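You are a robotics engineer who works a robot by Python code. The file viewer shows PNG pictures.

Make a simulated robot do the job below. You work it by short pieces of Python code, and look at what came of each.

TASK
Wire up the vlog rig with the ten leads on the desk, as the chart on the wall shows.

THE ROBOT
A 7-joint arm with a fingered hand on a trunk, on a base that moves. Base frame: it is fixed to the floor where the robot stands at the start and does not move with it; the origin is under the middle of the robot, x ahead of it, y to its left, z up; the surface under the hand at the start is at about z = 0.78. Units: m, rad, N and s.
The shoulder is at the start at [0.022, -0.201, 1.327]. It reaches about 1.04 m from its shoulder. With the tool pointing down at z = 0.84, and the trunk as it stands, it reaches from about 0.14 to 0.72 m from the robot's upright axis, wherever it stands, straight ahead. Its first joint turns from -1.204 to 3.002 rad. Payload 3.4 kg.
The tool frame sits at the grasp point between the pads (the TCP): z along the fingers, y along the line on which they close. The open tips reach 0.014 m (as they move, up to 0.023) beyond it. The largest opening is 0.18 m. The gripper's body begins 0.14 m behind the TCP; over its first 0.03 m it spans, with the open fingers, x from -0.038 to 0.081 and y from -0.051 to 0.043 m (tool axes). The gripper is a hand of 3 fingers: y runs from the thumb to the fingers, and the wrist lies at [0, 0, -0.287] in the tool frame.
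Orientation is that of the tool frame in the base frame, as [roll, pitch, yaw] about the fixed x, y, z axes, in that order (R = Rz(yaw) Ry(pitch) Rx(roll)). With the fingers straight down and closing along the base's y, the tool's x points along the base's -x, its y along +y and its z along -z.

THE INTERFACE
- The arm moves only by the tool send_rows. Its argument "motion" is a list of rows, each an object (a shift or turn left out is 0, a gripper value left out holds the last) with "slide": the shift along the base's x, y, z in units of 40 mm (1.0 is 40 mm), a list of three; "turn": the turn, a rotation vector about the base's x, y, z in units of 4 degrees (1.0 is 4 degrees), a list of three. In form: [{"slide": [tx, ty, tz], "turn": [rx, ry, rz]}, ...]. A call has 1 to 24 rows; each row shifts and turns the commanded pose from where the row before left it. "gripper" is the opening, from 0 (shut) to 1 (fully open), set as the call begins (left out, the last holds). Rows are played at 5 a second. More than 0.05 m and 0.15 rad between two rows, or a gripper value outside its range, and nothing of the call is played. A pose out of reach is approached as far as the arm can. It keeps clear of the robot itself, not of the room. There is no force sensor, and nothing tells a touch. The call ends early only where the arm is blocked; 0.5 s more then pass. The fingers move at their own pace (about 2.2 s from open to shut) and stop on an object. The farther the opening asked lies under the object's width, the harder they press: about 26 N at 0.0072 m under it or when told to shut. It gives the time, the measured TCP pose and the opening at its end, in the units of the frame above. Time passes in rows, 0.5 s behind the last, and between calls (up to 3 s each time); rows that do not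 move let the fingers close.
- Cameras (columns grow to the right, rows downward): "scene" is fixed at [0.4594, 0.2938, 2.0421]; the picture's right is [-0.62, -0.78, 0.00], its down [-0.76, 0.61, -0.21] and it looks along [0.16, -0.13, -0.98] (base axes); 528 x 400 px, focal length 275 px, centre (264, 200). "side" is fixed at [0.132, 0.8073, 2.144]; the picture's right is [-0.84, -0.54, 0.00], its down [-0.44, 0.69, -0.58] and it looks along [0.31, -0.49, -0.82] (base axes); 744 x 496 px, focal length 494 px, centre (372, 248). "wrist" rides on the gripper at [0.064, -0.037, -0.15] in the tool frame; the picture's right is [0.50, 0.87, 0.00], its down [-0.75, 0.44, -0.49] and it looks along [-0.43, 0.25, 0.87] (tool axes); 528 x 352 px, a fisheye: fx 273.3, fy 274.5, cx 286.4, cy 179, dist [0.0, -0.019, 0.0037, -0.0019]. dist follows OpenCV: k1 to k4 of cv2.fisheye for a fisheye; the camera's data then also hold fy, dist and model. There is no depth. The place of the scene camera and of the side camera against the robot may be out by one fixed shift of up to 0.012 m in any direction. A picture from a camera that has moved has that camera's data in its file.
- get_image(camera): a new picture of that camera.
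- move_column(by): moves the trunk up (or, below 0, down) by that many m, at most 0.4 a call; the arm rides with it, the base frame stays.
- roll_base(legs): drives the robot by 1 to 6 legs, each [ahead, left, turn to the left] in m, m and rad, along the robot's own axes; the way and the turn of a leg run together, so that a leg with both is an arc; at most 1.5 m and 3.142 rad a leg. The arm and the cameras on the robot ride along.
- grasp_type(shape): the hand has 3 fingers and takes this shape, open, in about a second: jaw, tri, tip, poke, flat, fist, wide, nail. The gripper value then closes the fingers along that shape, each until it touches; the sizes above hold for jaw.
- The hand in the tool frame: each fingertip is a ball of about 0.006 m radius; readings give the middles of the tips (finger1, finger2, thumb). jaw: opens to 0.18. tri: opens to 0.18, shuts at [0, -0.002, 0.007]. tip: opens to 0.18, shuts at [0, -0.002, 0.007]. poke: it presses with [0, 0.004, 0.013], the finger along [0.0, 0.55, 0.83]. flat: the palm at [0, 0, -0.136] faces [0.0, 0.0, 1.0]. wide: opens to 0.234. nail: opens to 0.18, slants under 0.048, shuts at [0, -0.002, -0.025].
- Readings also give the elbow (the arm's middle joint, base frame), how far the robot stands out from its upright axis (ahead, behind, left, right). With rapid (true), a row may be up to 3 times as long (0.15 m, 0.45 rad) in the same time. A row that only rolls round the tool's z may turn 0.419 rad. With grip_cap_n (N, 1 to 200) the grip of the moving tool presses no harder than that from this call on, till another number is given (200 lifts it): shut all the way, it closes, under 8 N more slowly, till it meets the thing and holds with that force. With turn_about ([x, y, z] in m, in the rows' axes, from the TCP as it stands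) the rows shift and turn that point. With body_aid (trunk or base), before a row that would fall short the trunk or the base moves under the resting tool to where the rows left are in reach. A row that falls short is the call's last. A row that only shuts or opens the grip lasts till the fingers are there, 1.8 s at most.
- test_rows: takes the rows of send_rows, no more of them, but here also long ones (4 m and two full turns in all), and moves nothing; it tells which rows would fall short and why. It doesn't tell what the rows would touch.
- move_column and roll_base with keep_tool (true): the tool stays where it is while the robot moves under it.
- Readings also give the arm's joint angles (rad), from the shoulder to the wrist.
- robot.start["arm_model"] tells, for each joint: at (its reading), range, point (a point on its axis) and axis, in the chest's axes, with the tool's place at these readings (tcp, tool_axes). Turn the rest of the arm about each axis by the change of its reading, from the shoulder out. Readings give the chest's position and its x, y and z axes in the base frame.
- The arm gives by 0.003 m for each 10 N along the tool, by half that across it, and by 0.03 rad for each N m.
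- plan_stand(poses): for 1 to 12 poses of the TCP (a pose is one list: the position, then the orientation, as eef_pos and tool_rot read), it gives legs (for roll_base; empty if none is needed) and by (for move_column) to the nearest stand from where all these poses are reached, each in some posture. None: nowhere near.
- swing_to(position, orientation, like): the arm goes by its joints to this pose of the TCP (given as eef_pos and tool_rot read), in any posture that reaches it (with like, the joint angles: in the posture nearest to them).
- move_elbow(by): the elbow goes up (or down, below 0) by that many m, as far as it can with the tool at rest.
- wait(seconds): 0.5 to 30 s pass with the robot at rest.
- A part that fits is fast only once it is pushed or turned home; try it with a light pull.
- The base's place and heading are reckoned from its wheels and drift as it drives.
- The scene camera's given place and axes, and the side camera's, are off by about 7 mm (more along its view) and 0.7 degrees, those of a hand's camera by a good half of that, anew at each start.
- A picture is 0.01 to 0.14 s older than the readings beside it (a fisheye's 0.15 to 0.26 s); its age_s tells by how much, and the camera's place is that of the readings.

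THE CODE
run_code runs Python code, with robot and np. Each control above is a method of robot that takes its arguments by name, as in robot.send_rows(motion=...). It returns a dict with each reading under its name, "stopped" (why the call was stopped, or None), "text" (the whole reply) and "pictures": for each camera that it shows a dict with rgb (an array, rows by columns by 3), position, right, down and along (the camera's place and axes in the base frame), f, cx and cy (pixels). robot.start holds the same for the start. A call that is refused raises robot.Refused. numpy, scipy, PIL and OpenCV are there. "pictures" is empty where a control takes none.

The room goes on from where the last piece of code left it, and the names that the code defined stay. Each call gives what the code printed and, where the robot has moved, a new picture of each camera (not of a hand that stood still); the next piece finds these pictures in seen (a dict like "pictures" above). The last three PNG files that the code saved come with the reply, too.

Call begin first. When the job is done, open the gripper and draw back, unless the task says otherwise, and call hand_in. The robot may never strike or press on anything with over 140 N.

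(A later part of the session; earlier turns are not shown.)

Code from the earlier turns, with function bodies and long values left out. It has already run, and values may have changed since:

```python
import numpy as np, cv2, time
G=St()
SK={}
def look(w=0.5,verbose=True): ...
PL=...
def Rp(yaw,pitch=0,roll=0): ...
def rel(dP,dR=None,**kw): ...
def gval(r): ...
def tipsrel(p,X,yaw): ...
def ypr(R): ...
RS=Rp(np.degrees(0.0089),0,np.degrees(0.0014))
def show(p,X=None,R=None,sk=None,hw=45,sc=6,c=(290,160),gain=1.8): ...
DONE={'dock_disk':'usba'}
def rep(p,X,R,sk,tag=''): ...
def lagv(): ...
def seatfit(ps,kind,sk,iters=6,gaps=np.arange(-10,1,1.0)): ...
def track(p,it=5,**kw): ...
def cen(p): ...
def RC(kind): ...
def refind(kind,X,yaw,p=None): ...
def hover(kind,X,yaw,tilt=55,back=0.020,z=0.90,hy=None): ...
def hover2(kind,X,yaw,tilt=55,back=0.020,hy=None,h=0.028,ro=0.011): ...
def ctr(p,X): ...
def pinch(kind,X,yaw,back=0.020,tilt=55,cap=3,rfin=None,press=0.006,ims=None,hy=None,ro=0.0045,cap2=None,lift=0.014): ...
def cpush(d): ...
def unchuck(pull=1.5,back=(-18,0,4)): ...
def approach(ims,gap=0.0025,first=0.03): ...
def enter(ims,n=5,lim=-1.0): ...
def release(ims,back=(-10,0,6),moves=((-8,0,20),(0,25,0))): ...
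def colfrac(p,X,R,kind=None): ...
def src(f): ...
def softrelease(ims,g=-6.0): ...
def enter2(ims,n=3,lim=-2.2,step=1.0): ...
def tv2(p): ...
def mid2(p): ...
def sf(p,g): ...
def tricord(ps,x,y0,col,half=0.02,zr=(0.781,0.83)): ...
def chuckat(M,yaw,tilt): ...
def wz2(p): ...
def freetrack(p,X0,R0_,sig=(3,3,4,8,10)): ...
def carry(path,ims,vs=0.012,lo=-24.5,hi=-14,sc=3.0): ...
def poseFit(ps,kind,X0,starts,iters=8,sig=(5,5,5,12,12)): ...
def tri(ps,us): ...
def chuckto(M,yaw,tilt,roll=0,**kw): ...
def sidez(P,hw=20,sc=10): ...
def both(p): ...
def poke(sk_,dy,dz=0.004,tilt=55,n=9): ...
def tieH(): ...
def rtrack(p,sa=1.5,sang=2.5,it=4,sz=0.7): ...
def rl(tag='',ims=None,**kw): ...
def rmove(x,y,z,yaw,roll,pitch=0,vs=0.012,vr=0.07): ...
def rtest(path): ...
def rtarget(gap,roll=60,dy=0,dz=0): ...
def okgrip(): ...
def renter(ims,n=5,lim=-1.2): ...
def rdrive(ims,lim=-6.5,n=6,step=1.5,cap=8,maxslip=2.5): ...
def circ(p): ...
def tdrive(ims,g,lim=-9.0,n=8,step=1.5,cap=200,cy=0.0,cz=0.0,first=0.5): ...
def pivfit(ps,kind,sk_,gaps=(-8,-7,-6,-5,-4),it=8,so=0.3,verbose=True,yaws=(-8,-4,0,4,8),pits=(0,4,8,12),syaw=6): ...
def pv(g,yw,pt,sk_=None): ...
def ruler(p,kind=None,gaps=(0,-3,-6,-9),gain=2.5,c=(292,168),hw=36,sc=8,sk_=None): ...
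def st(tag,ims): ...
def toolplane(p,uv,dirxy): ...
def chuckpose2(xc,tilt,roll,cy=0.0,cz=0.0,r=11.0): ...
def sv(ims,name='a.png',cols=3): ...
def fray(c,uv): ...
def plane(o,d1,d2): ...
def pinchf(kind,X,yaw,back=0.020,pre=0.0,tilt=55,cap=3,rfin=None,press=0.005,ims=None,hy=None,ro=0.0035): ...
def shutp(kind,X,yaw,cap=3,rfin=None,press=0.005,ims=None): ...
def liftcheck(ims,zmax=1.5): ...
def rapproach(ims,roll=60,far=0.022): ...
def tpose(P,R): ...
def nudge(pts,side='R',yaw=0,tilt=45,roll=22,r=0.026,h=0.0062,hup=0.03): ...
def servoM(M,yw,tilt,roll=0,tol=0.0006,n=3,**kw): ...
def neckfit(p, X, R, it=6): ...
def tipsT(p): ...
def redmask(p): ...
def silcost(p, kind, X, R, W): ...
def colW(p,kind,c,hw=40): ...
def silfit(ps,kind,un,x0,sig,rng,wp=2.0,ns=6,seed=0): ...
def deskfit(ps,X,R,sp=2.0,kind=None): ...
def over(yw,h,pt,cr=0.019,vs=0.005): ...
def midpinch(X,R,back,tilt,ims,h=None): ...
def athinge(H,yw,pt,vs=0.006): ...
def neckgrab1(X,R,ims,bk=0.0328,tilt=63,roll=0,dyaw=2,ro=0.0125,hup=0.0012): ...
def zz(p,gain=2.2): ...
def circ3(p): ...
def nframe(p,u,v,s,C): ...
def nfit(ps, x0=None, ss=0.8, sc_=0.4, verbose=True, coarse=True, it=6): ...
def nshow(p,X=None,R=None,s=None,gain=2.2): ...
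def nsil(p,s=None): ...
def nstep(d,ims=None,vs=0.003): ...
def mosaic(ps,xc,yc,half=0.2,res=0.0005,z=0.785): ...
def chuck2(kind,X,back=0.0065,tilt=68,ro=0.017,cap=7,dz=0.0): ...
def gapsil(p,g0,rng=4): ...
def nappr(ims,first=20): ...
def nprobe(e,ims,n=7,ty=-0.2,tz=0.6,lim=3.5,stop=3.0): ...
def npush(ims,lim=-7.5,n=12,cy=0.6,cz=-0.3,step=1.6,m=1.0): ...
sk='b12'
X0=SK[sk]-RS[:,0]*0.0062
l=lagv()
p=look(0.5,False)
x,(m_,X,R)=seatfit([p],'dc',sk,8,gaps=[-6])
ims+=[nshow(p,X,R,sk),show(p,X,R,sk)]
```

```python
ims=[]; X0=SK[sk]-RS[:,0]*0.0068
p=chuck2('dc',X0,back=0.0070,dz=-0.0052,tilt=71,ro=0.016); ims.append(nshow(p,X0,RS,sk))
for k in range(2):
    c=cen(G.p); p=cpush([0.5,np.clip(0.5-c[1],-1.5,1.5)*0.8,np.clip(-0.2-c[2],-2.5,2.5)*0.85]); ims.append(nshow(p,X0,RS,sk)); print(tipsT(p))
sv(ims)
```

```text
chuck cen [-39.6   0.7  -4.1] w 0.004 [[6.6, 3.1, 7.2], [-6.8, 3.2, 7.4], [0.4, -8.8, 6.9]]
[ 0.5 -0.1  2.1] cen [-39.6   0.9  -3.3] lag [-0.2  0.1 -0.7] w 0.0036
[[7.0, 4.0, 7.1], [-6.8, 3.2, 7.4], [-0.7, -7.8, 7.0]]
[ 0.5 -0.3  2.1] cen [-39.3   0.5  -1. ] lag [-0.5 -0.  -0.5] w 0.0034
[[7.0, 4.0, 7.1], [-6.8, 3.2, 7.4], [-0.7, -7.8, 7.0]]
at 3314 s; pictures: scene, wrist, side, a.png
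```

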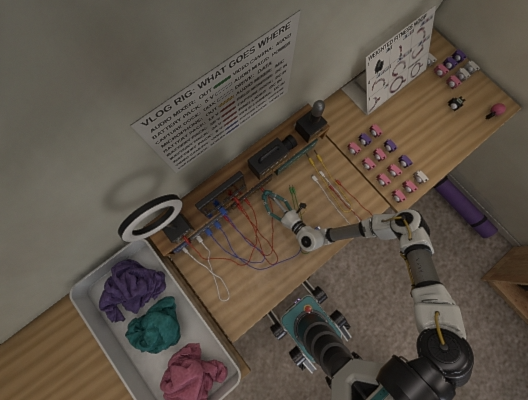

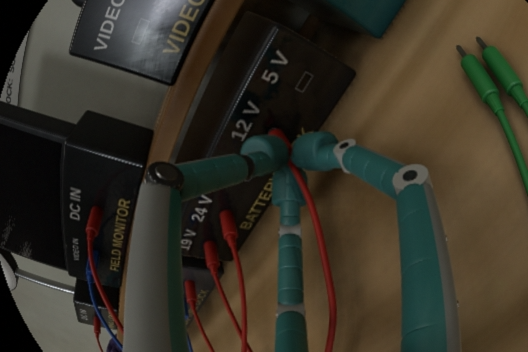

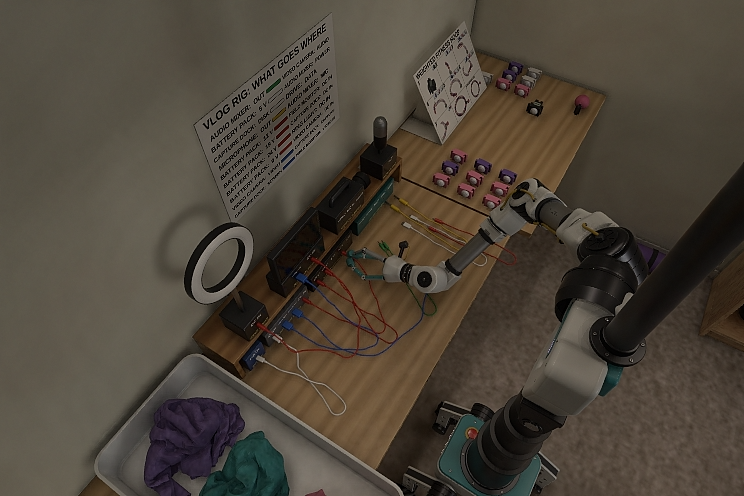

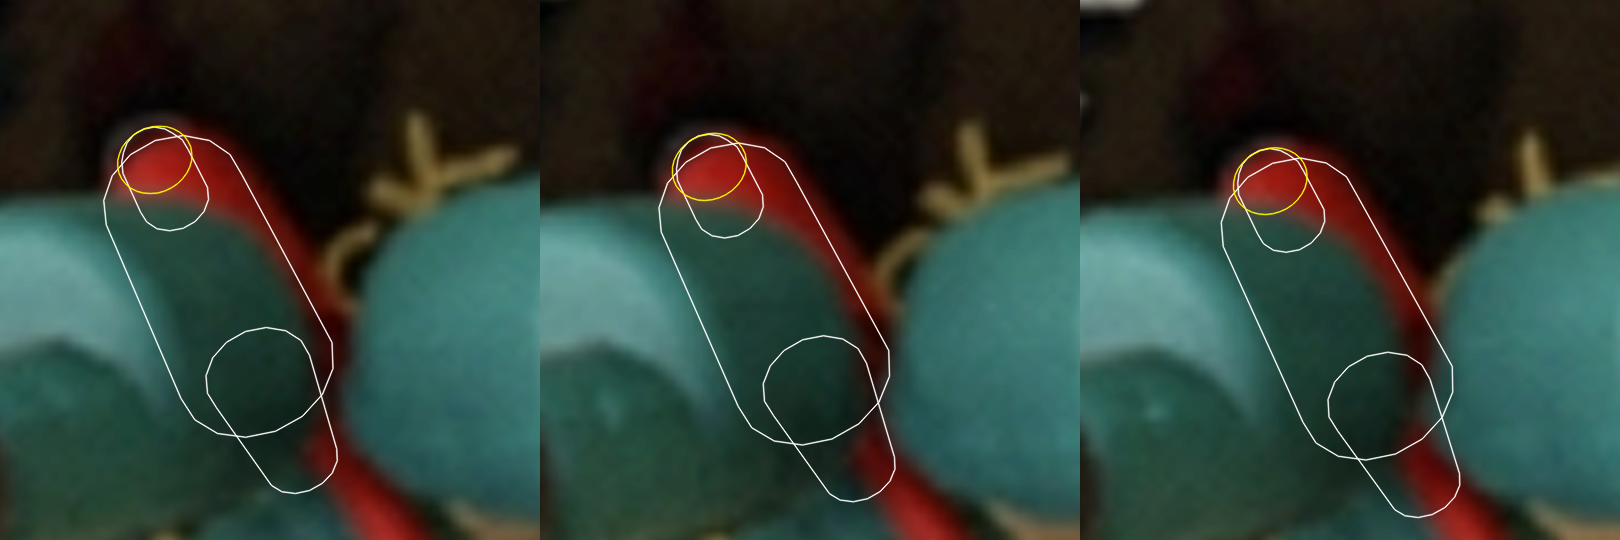

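```python
ims=[]; p=npush(ims,lim=-8.5,n=14,cz=0.0); sv(ims[::-3][:6][::-1])
```

```text
[0.8 0.1 0.6] cen [-39.2   0.2  -0.8] lag [-1.2 -0.4 -0.9] w 0.0034
[1.6 0.3 0.5] cen [-39.    0.2  -0.9] lag [-2.5 -0.6 -1.5] w 0.0034
[1.6 0.2 0.5] cen [-38.6   0.1  -0.6] lag [-3.5 -0.7 -1.3] w 0.0034
[1.6 0.3 0.3] cen [-37.6   0.7  -0.1] lag [-4.2 -0.4 -1.2] w 0.0036
[ 1.6 -0.   0.1] cen [-35.4   0.2   0.2] lag [-3.4 -0.2 -1. ] w 0.0037
[ 1.6  0.2 -0.1] cen [-34.4   0.   -0.1] lag [-3.9 -0.6 -1.2] w 0.0037
[1.6 0.3 0. ] cen [-33.3   1.   -0.3] lag [-4.6 -0.6 -1.4] w 0.0035
[ 1.6 -0.2  0.2] cen [-33.3   0.9   0.3] lag [-5.8 -0.2 -1.1] w 0.0042
[ 1.6 -0.2 -0.2] cen [-33.    0.6   0.2] lag [-7.2 -0.2 -0.9] w 0.0041
[ 1.6 -0.  -0.1] cen [-32.9   0.8   0. ] lag [-8.4 -0.2 -0.8] w 0.0042
[ 1.6 -0.1 -0. ] cen [-32.9   1.   -0.1] lag [-9.7 -0.2 -0.4] w 0.0046
[[6.5, 5.0, 6.8], [-5.9, 4.1, 6.9], [-0.5, -5.8, 5.5]]
at 3325 s; pictures: scene, wrist, side, a.png
```

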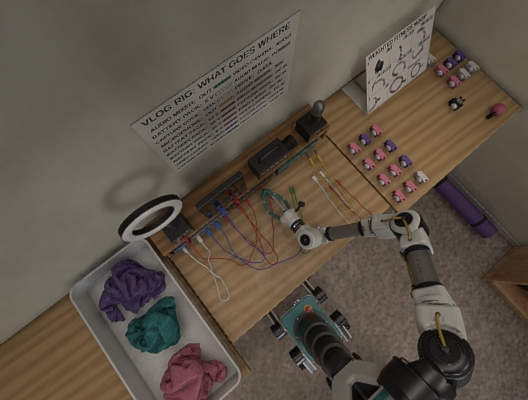

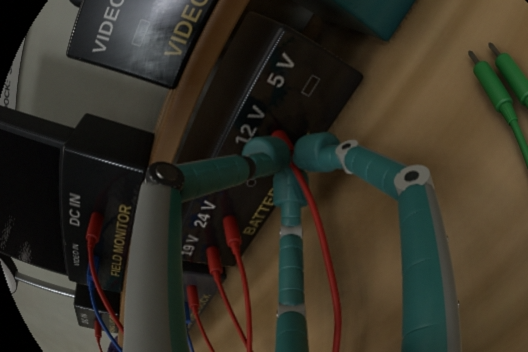

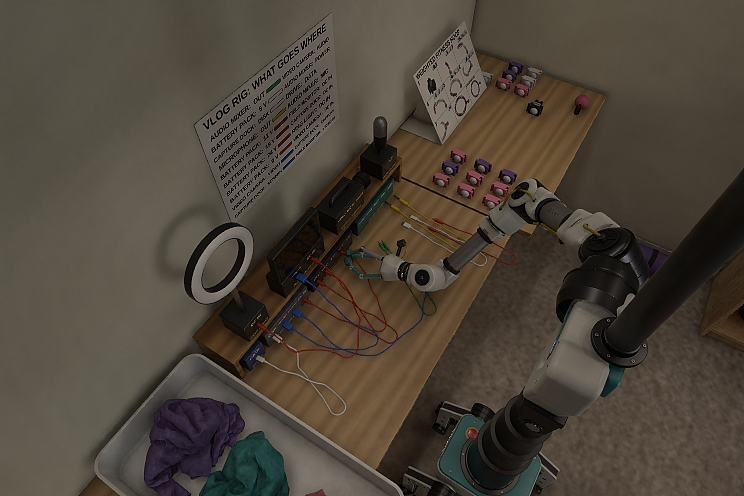

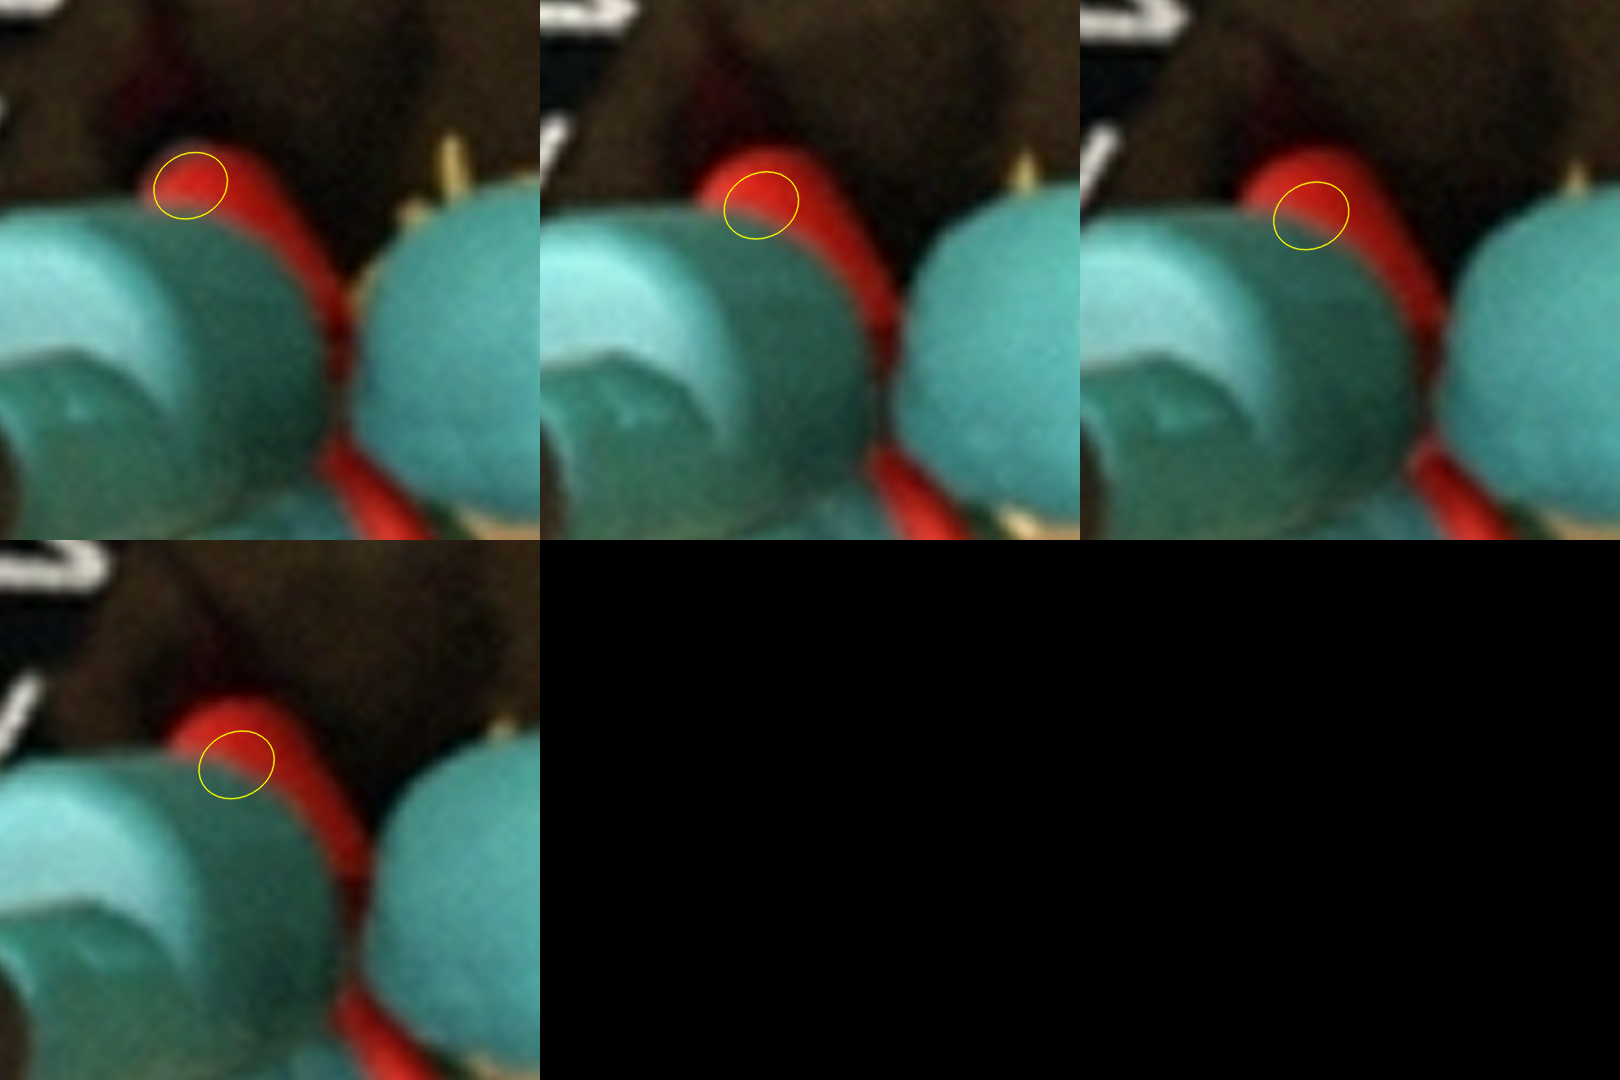

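```python
def done(kind,ims,moves=((-2,-22,10),(4,0,14),(0,22,0))):
    unchuck(pull=0,back=(-8,0,10)); ps=[look(0.5,False)]
    for d in moves: rel(RS@np.array(d)*1e-3,vs=0.015); ps.append(look(0.5,False))
    x,(m_,X,R)=seatfit(ps,kind,sk,10,gaps=[-0.8])
    if x[0]>-1.5: DONE[sk]=kind
    for q in (ps[0],ps[-1]): ims.append(show(q,X,R,sk,c=ctr(q,X-RS[:,0]*0.012),hw=34,sc=8,gain=2.5))
    return x
ims=[]; done('dc',ims)
sk='b5'; X,yaw=hover('usba',[0.607,-0.146],0); ims.append(show(G.p,X,Rp(yaw),c=ctr(G.p,X-RS[:,0]*0.012),hw=45)); sv(ims); print(RC('usba'),PL['usba'])
```

```text
[-9.7 -0.2 -0.4] cen [-33.2   0.6   0.5] lag [-1.3 -0.1 -0.6] w 0.0042
b12 body front (gap,y,z) [-0.28  0.4   0.05] ypr [ 1.4 -1.5  0. ] dl 0.2 cost 0.17
found [ 607.1 -146.2  785. ] -1.4 cost 0.17 nlm 22
0.014780600461893766 {'rnd': 0, 'col': 'white', 'Lb': 25.95, 'wb': 16.5, 'hb': 7.7, 'Lt': 9.3, 'wt': 12.3, 'ht': 2.4, 'hc': 4.0, 'W': 16}
at 3339 s; pictures: scene, wrist, side, a.png
```

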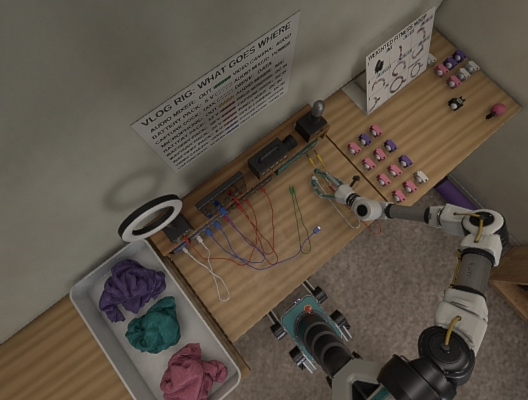

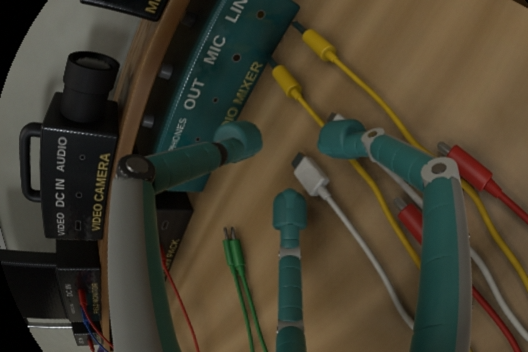

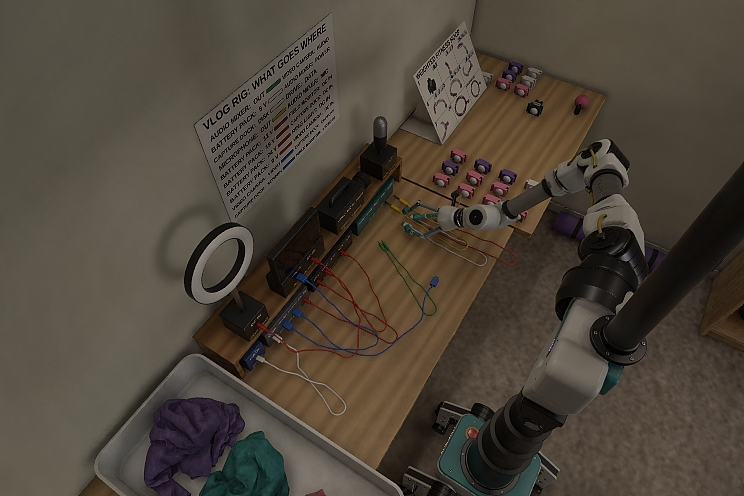

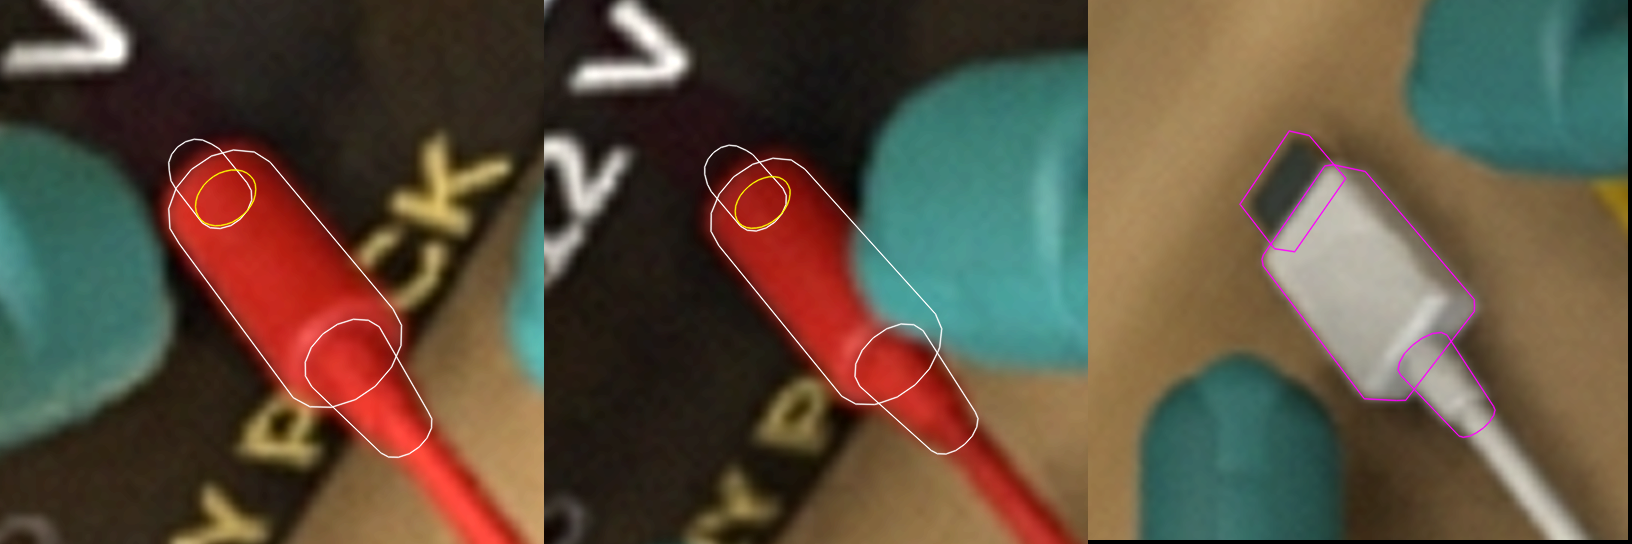

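```python
ims=[]; kind='usba'
X,R=pinch(kind,X,yaw,back=0.0225,rfin=RC(kind)-0.0012,cap=3,press=0.005,lift=0.005,ims=ims)
print(G.r['width'],tipsrel(G.p,X,ypr(R)[0])); sv(ims)
```

```text
down [[-22.4, -16.1, 3.9], [-23.1, 17.3, 3.1], [-5.2, 0.4, 26.3]]
shut 0.018 [[-22.2, -13.0, 2.4], [-23.5, 12.6, 1.9], [-13.9, -0.1, 17.8]] [2.33 0.32 0.  ] -0.8 lag [0.5 0.1 0.6]
lifted h=8.6 tip [ -97.69 -230.09  -26.51] ypr [-1.7 -3.4  2.1] mid [-22.3   0.5   1. ] dl 0.16 cost 0.31 nlm 20 t 3348
0.018 [[-21.8, -12.3, 2.6], [-22.5, 13.3, 2.0], [-13.3, 0.4, 17.9]]
at 3348 s; pictures: scene, wrist, side, a.png
```

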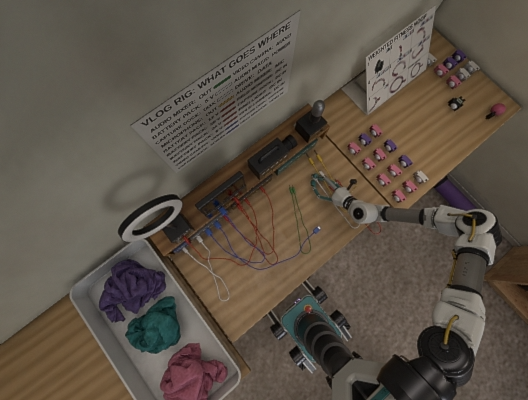

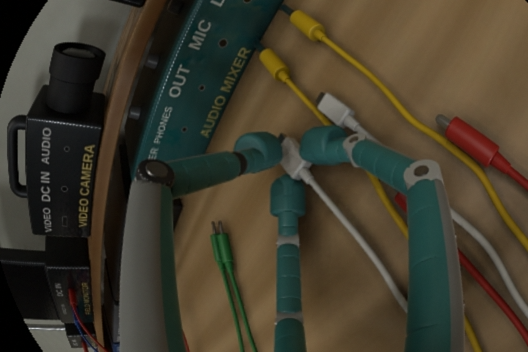

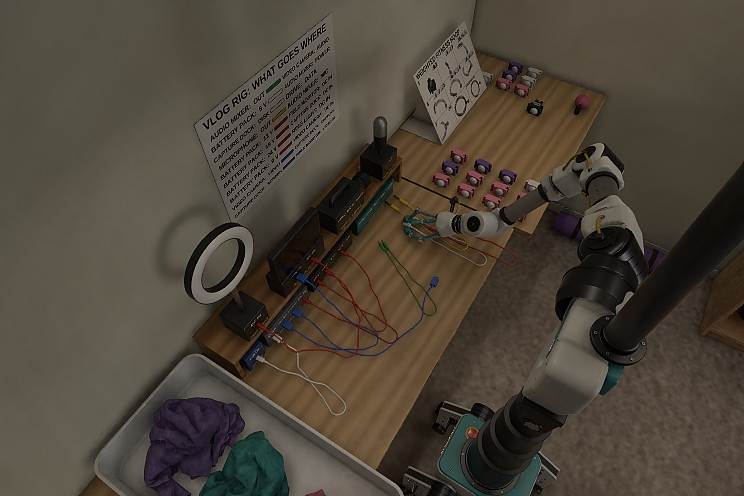

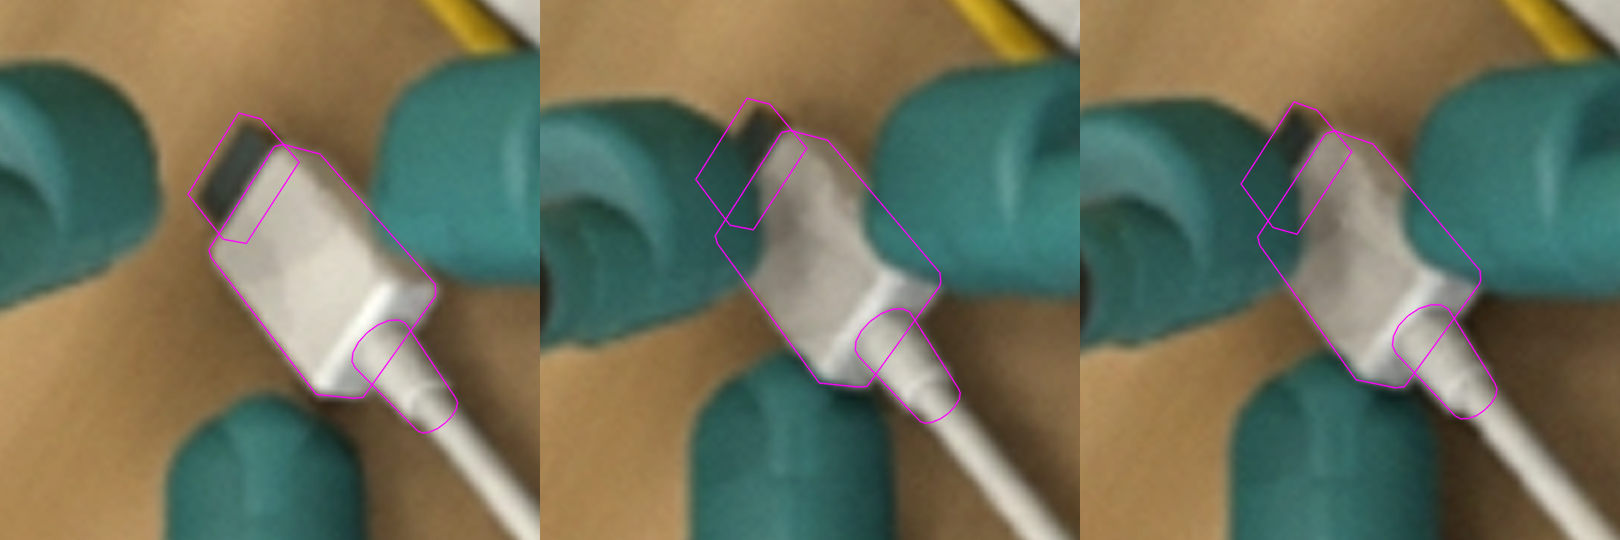

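```python
ims=[]
rel([0,0,0],gripper=gval(RC(kind)-0.0032),grip_cap_n=200,hold=3); rel([0,0,0],grip_cap_n=3,hold=1); print(G.r['width'])
G.ft=[[],[],[]]; G.tz=1.3; G.ty=0.7; p=look(0.5,False); X,R=track(p,5); rep(p,X,R,sk,'firm'); print(tipsrel(p,X,ypr(R)[0])); ims.append(show(p,X,R))
r=carry([(0.612,-0.125,0.803,3),(0.62,-0.08,0.812,8)],ims,vs=0.01,lo=-25.5); sv(ims)
```

```text
0.0109
firm tip [-101.89 -182.31  -23.86] ypr [ 5.1 -5.6  1.2] mid [-17.1   0.3   0.9] dl -0.10 cost 0.16 nlm 20 t 3352
[[-18.6, -9.9, 1.8], [-15.1, 10.4, 3.4], [-6.9, -0.2, 16.2]]
at [ 610. -127.  800.] [ 2.1 -1.3 -3.5] mid [-16.5   0.4   0.6] c 0.13 n 22
        [[10.6, 6.1, 6.8], [-9.7, 5.6, 7.0], [-0.4, -11.7, 7.1]] 0.0107
CHECK 0.0 [-16.4908   0.4352   0.6087]
at 3353 s; pictures: scene, wrist, side, a.png
```

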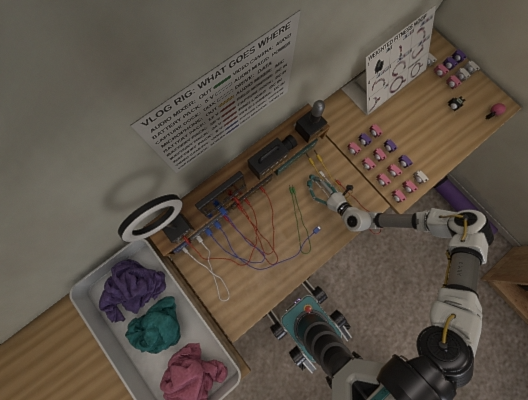

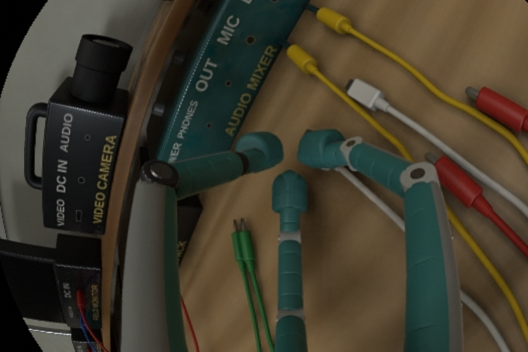

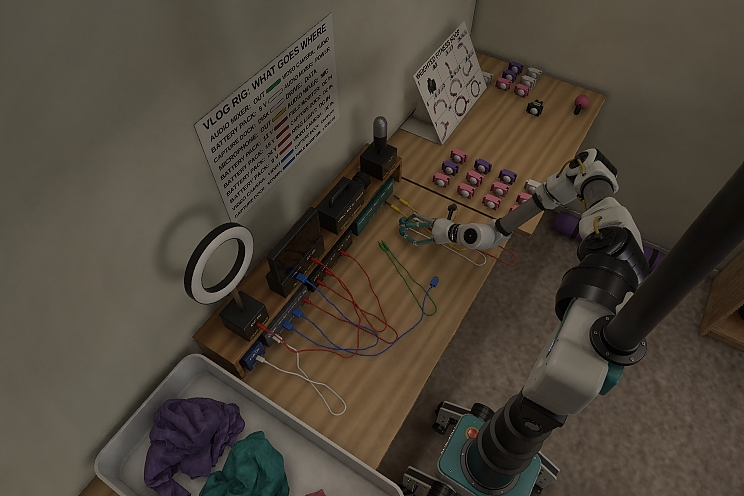

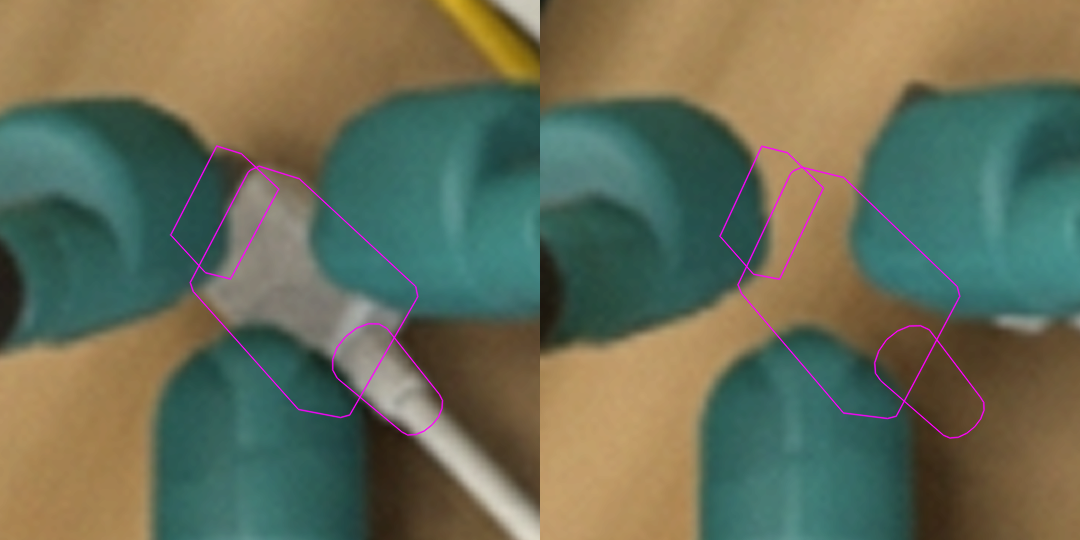

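```python
ims=[]; rel([-0.004,-0.018,0.016],vs=0.01,gripper=gval(RC(kind)+0.011),grip_cap_n=200); look(0.5,False)
X,yaw=refind(kind,[0.608,-0.146],-1); X,yaw=hover2(kind,X,yaw)
X,R=pinch(kind,X,yaw,back=0.0215,rfin=RC(kind)-0.0012,cap=3,press=0.0078,lift=0,ims=ims)
print(G.r['width'],tipsrel(G.p,X,ypr(R)[0])); sv(ims)
```

```text
found [ 612.3 -139.8  785. ] 1.6 cost 0.23 nlm 19
found [ 612.2 -139.9  785. ] 1.8 cost 0.23 nlm 22
down [[-21.7, -15.3, 3.2], [-22.6, 17.2, 3.8], [-5.7, 0.6, 27.4]]
shut 0.019 [[-21.4, -13.5, 2.6], [-21.0, 12.4, 2.8], [-12.1, -0.1, 14.8]] [ 1.44 -0.24  0.  ] -0.3 lag [ 0.6 -0.6  1.5]
0.019 [[-21.4, -13.5, 2.6], [-21.0, 12.4, 2.8], [-12.1, -0.1, 14.8]]
at 3366 s; pictures: scene, wrist, side, a.png
```

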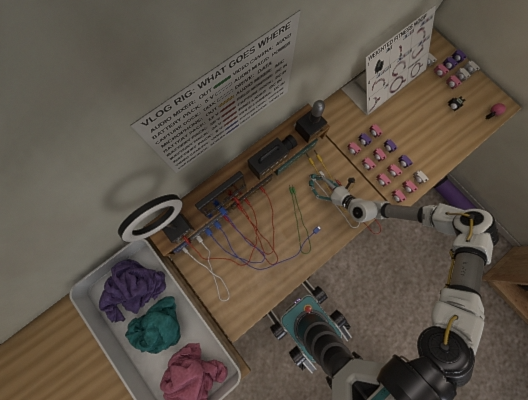

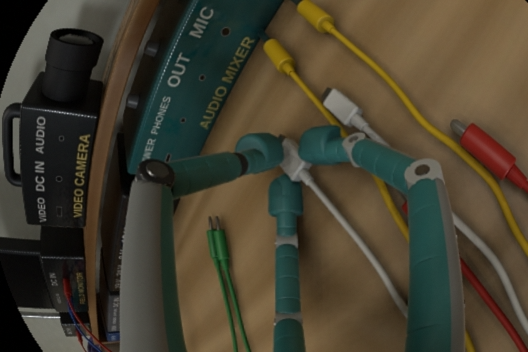

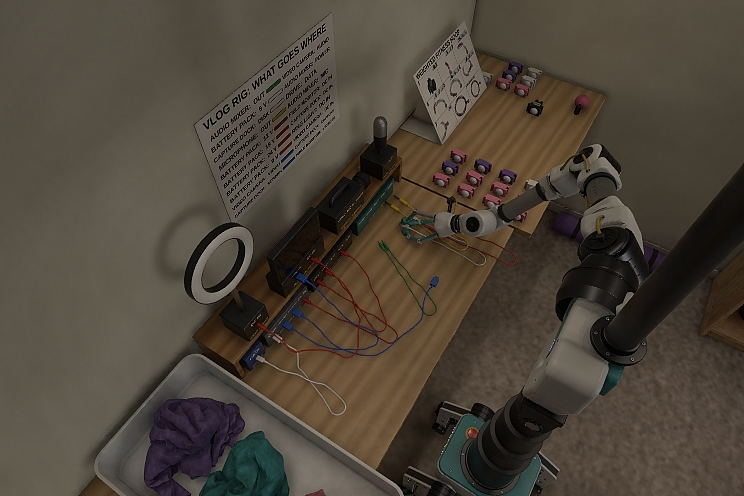

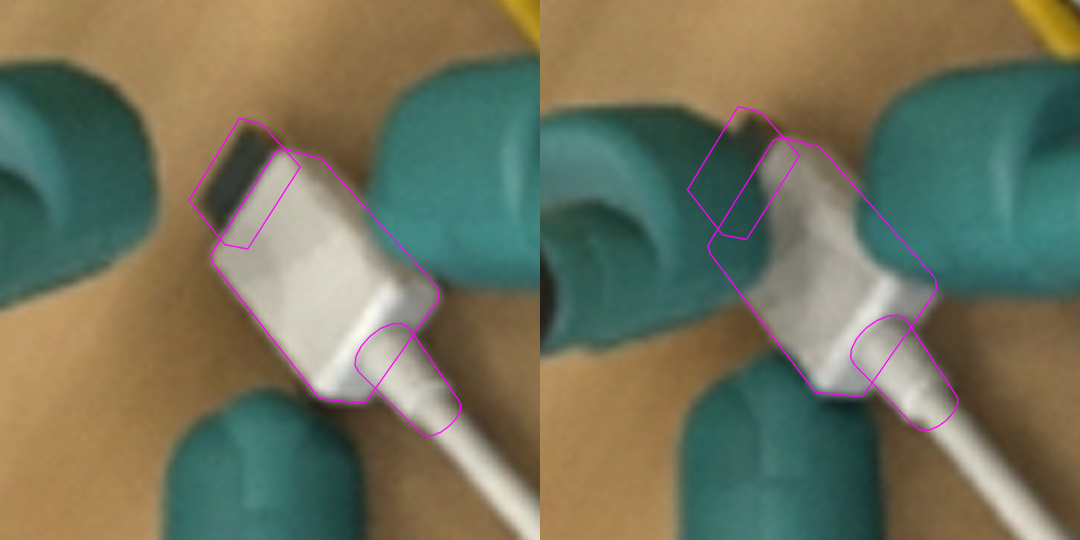

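```python
ims=[]
rel([0,0,0.007],vs=0.004); G.ft=[[],[],[]]; G.tz=1.4; G.ty=0.7; p=look(0.5,False); X,R=track(p,5); rep(p,X,R,sk,'lifted'); print(tipsrel(p,X,ypr(R)[0]),G.r['width'],colfrac(p,X,R)); ims.append(show(p,X,R))
r=carry([(0.614,-0.12,0.797,4),(0.62,-0.08,0.806,9),(0.628,-0.035,0.813,12)],ims,vs=0.01,lo=-25.5); sv(ims)
```

```text
lifted tip [ -93.32 -179.27  -26.63] ypr [ 2.1 -2.9  2.1] mid [-22.    0.8   1.8] dl 0.15 cost 0.31 nlm 21 t 3368
[[-22.0, -11.8, 2.9], [-21.8, 13.3, 3.0], [-11.7, 0.0, 16.6]] 0.0189 1.0
at [ 614. -120.  798.] [ 3.5  1.6 -0.4] mid [-22.1   0.6   2.2] c 0.40 n 21
        [[12.2, 5.9, 5.9], [-12.9, 5.8, 5.7], [0.2, -11.2, 6.3]] 0.0189
at [619. -80. 805.] [ 9.6 -0.9  0.1] mid [-22.4   0.5   2.3] c 0.33 n 23
        [[12.2, 5.9, 5.9], [-12.9, 5.8, 5.7], [0.2, -11.2, 6.3]] 0.0189
at [628. -34. 813.] [12.3 -0.3 -1.6] mid [-22.    0.8   1.8] c 0.39 n 25
        [[12.2, 5.9, 5.9], [-12.9, 5.8, 5.7], [0.2, -11.2, 6.3]] 0.0189
at 3373 s; pictures: scene, wrist, side, a.png
```

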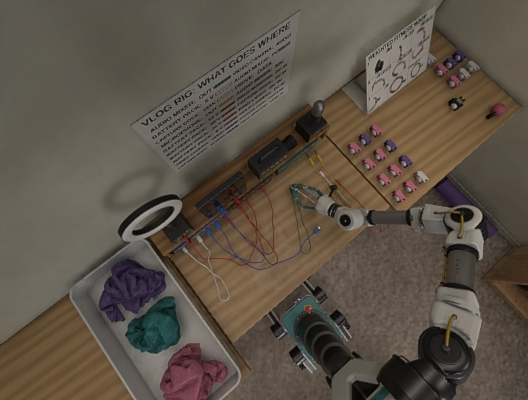

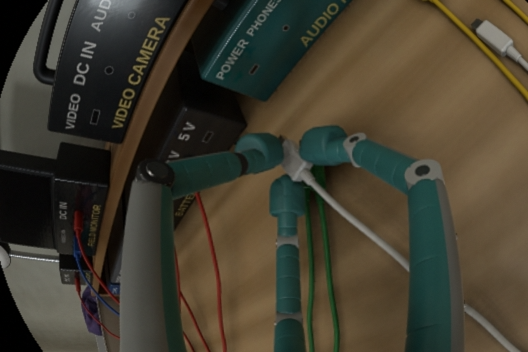

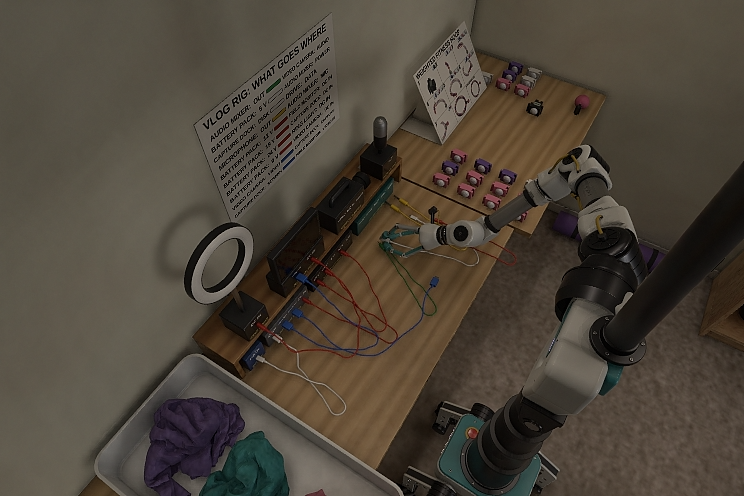

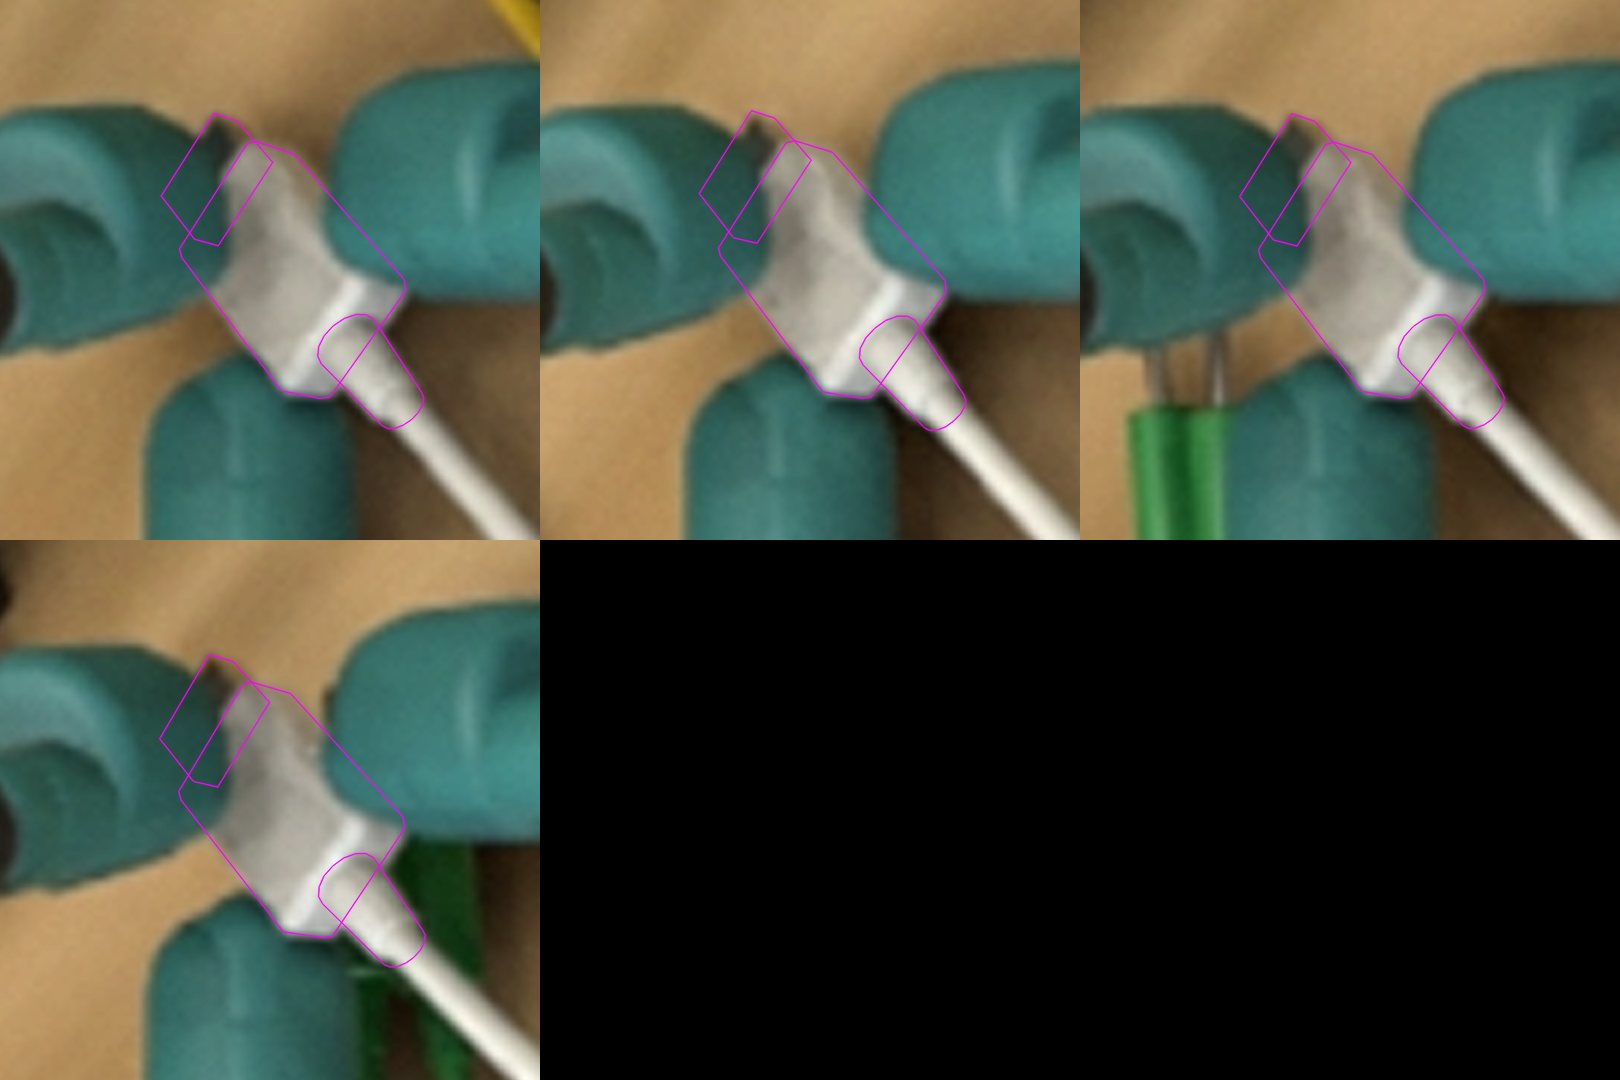

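```python
ims=[]; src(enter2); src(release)
r=carry([(0.640,0.008,0.818,10),(0.662,0.037,0.817,3)],ims,vs=0.01,lo=-25.5)
if r is not None: p,X,R=approach(ims,first=0.02)
sv(ims)
```

```text
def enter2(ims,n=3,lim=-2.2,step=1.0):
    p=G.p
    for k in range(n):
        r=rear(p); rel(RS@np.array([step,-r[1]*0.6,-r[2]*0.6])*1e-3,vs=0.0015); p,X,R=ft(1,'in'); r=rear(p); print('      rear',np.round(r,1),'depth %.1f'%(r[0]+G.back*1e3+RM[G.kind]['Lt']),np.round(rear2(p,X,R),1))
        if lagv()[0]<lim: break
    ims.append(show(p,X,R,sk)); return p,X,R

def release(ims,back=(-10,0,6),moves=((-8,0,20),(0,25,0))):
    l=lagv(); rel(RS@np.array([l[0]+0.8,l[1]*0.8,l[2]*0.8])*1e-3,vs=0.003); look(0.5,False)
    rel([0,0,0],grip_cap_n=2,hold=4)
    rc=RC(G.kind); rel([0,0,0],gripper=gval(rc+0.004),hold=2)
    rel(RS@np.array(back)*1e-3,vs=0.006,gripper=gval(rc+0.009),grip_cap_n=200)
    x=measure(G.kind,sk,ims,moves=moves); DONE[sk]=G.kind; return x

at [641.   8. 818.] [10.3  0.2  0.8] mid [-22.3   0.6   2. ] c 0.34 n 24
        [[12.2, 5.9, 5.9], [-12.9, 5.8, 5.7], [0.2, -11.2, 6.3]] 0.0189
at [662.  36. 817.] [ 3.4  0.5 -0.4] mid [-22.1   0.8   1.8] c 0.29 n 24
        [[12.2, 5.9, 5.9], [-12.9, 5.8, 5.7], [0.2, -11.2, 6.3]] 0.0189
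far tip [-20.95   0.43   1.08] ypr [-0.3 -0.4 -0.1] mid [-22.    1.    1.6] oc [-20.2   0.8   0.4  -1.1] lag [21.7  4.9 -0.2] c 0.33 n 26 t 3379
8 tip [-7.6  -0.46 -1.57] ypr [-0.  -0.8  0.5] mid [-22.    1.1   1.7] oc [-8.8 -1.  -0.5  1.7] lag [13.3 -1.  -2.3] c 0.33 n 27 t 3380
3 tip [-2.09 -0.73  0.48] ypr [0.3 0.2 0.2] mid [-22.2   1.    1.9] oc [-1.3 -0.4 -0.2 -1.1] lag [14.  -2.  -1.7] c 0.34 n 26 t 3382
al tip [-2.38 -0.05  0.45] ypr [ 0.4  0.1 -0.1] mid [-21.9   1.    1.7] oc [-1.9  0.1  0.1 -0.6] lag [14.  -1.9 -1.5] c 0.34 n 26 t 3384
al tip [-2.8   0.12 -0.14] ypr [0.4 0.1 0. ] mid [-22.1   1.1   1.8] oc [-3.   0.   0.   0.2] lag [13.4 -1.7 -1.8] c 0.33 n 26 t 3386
at 3385 s; pictures: scene, wrist, side, a.png
```

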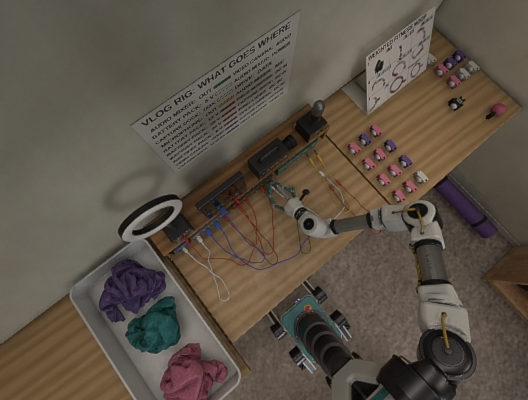

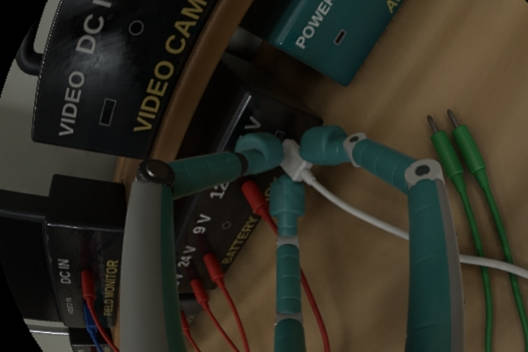

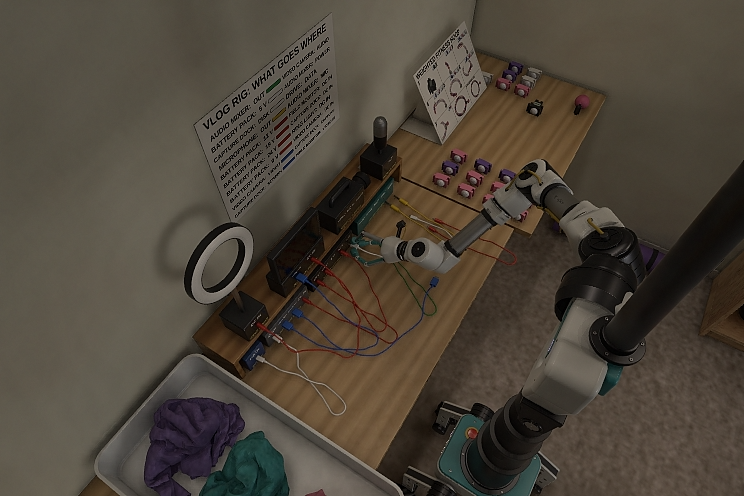

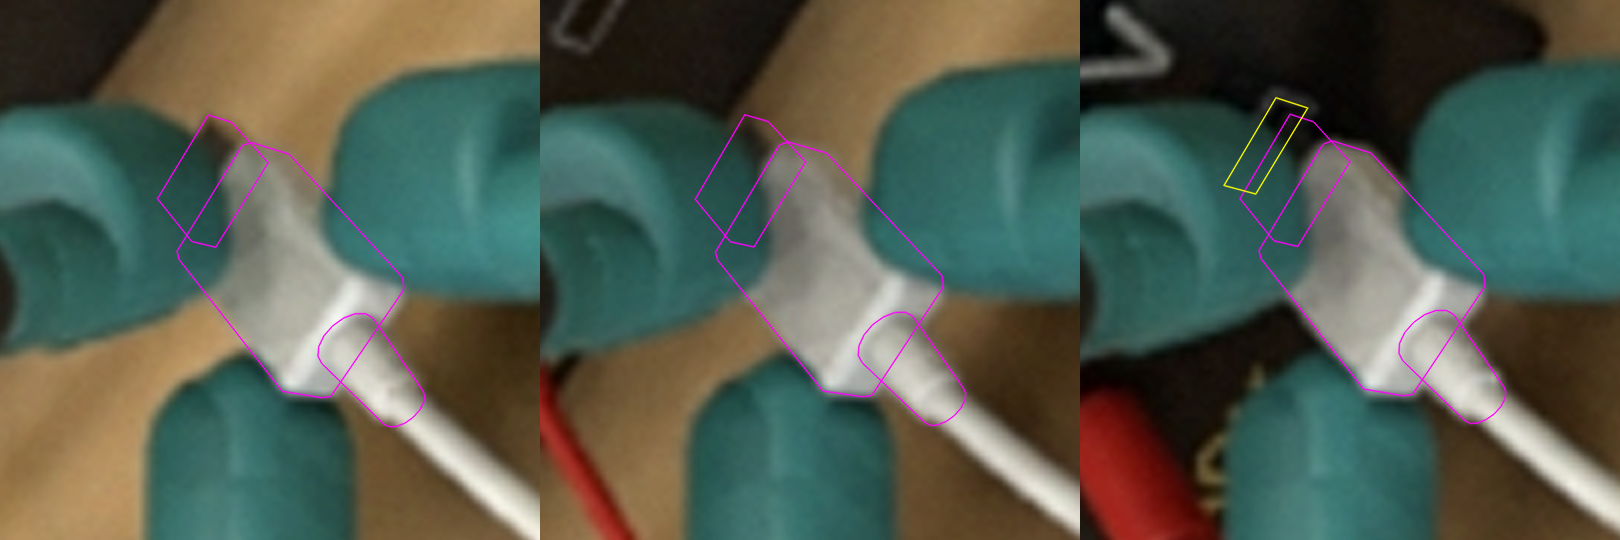

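```python
ims=[]; p,X,R=enter(ims); p,X,R=enter2(ims,n=3); sv(ims)
```

```text
in tip [-0.89  0.14 -0.43] ypr [ 0.3 -0.  -0.2] mid [-21.8   1.    1.6] oc [-1.3 -0.1 -0.   0.6] lag [-0.3  0.1 -0.4] c 0.35 n 26 t 3387
      rear [-31.6  -0.1  -0.5] [-32.4  -0.2  -0. ]
in tip [-0.15  0.03 -0.24] ypr [ 0.6 -0.2 -0.8] mid [-21.7   1.    1.9] oc [-0.4 -0.1 -0.   0.3] lag [-0.6 -0.2 -0.3] c 0.35 n 26 t 3388
      rear [-30.7  -0.3  -0.1] [-31.4  -0.4   0.1]
in tip [-0.24 -0.13  0.31] ypr [ 0.  -0.5 -0.9] mid [-21.2   1.1   1.8] oc [ 0.1  0.   0.  -0.5] lag [-1.4 -0.1  0.4] c 0.38 n 26 t 3389
      rear [-30.4  -0.1   0.6] [-30.9   0.    0.3]
in tip [ 0.49 -0.2   0.03] ypr [ 1.7  1.2 -0.8] mid [-20.5   0.9   1.5] oc [ 0.6 -0.1 -0.1 -0.2] lag [-1.  -0.9 -0.7] c 0.35 n 26 t 3390
      rear [-28.9  -0.8  -0.9] depth 2.1 [-30.4  -1.   -0.7]
in tip [ 0.41 -0.34  0.59] ypr [ 0.7  0.5 -0.3] mid [-18.2   1.    1.6] oc [ 1.1 -0.1 -0.  -1. ] lag [ 0.1 -0.5 -0.2] c 0.35 n 26 t 3391
      rear [-26.8   0.1   0.2] depth 4.2 [-29.9  -0.4  -0.3]
in tip [ 0.26 -0.4   0.69] ypr [ 1.  -0.8  0. ] mid [-17.3   1.1   1.5] oc [ 1.  -0.1 -0.  -1.1] lag [-0.1 -0.6  0.6] c 0.32 n 27 t 3392
      rear [-26.   -0.1   0.8] depth 5.0 [-30.   -0.6   0.4]
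at 3392 s; pictures: scene, wrist, side, a.png
```

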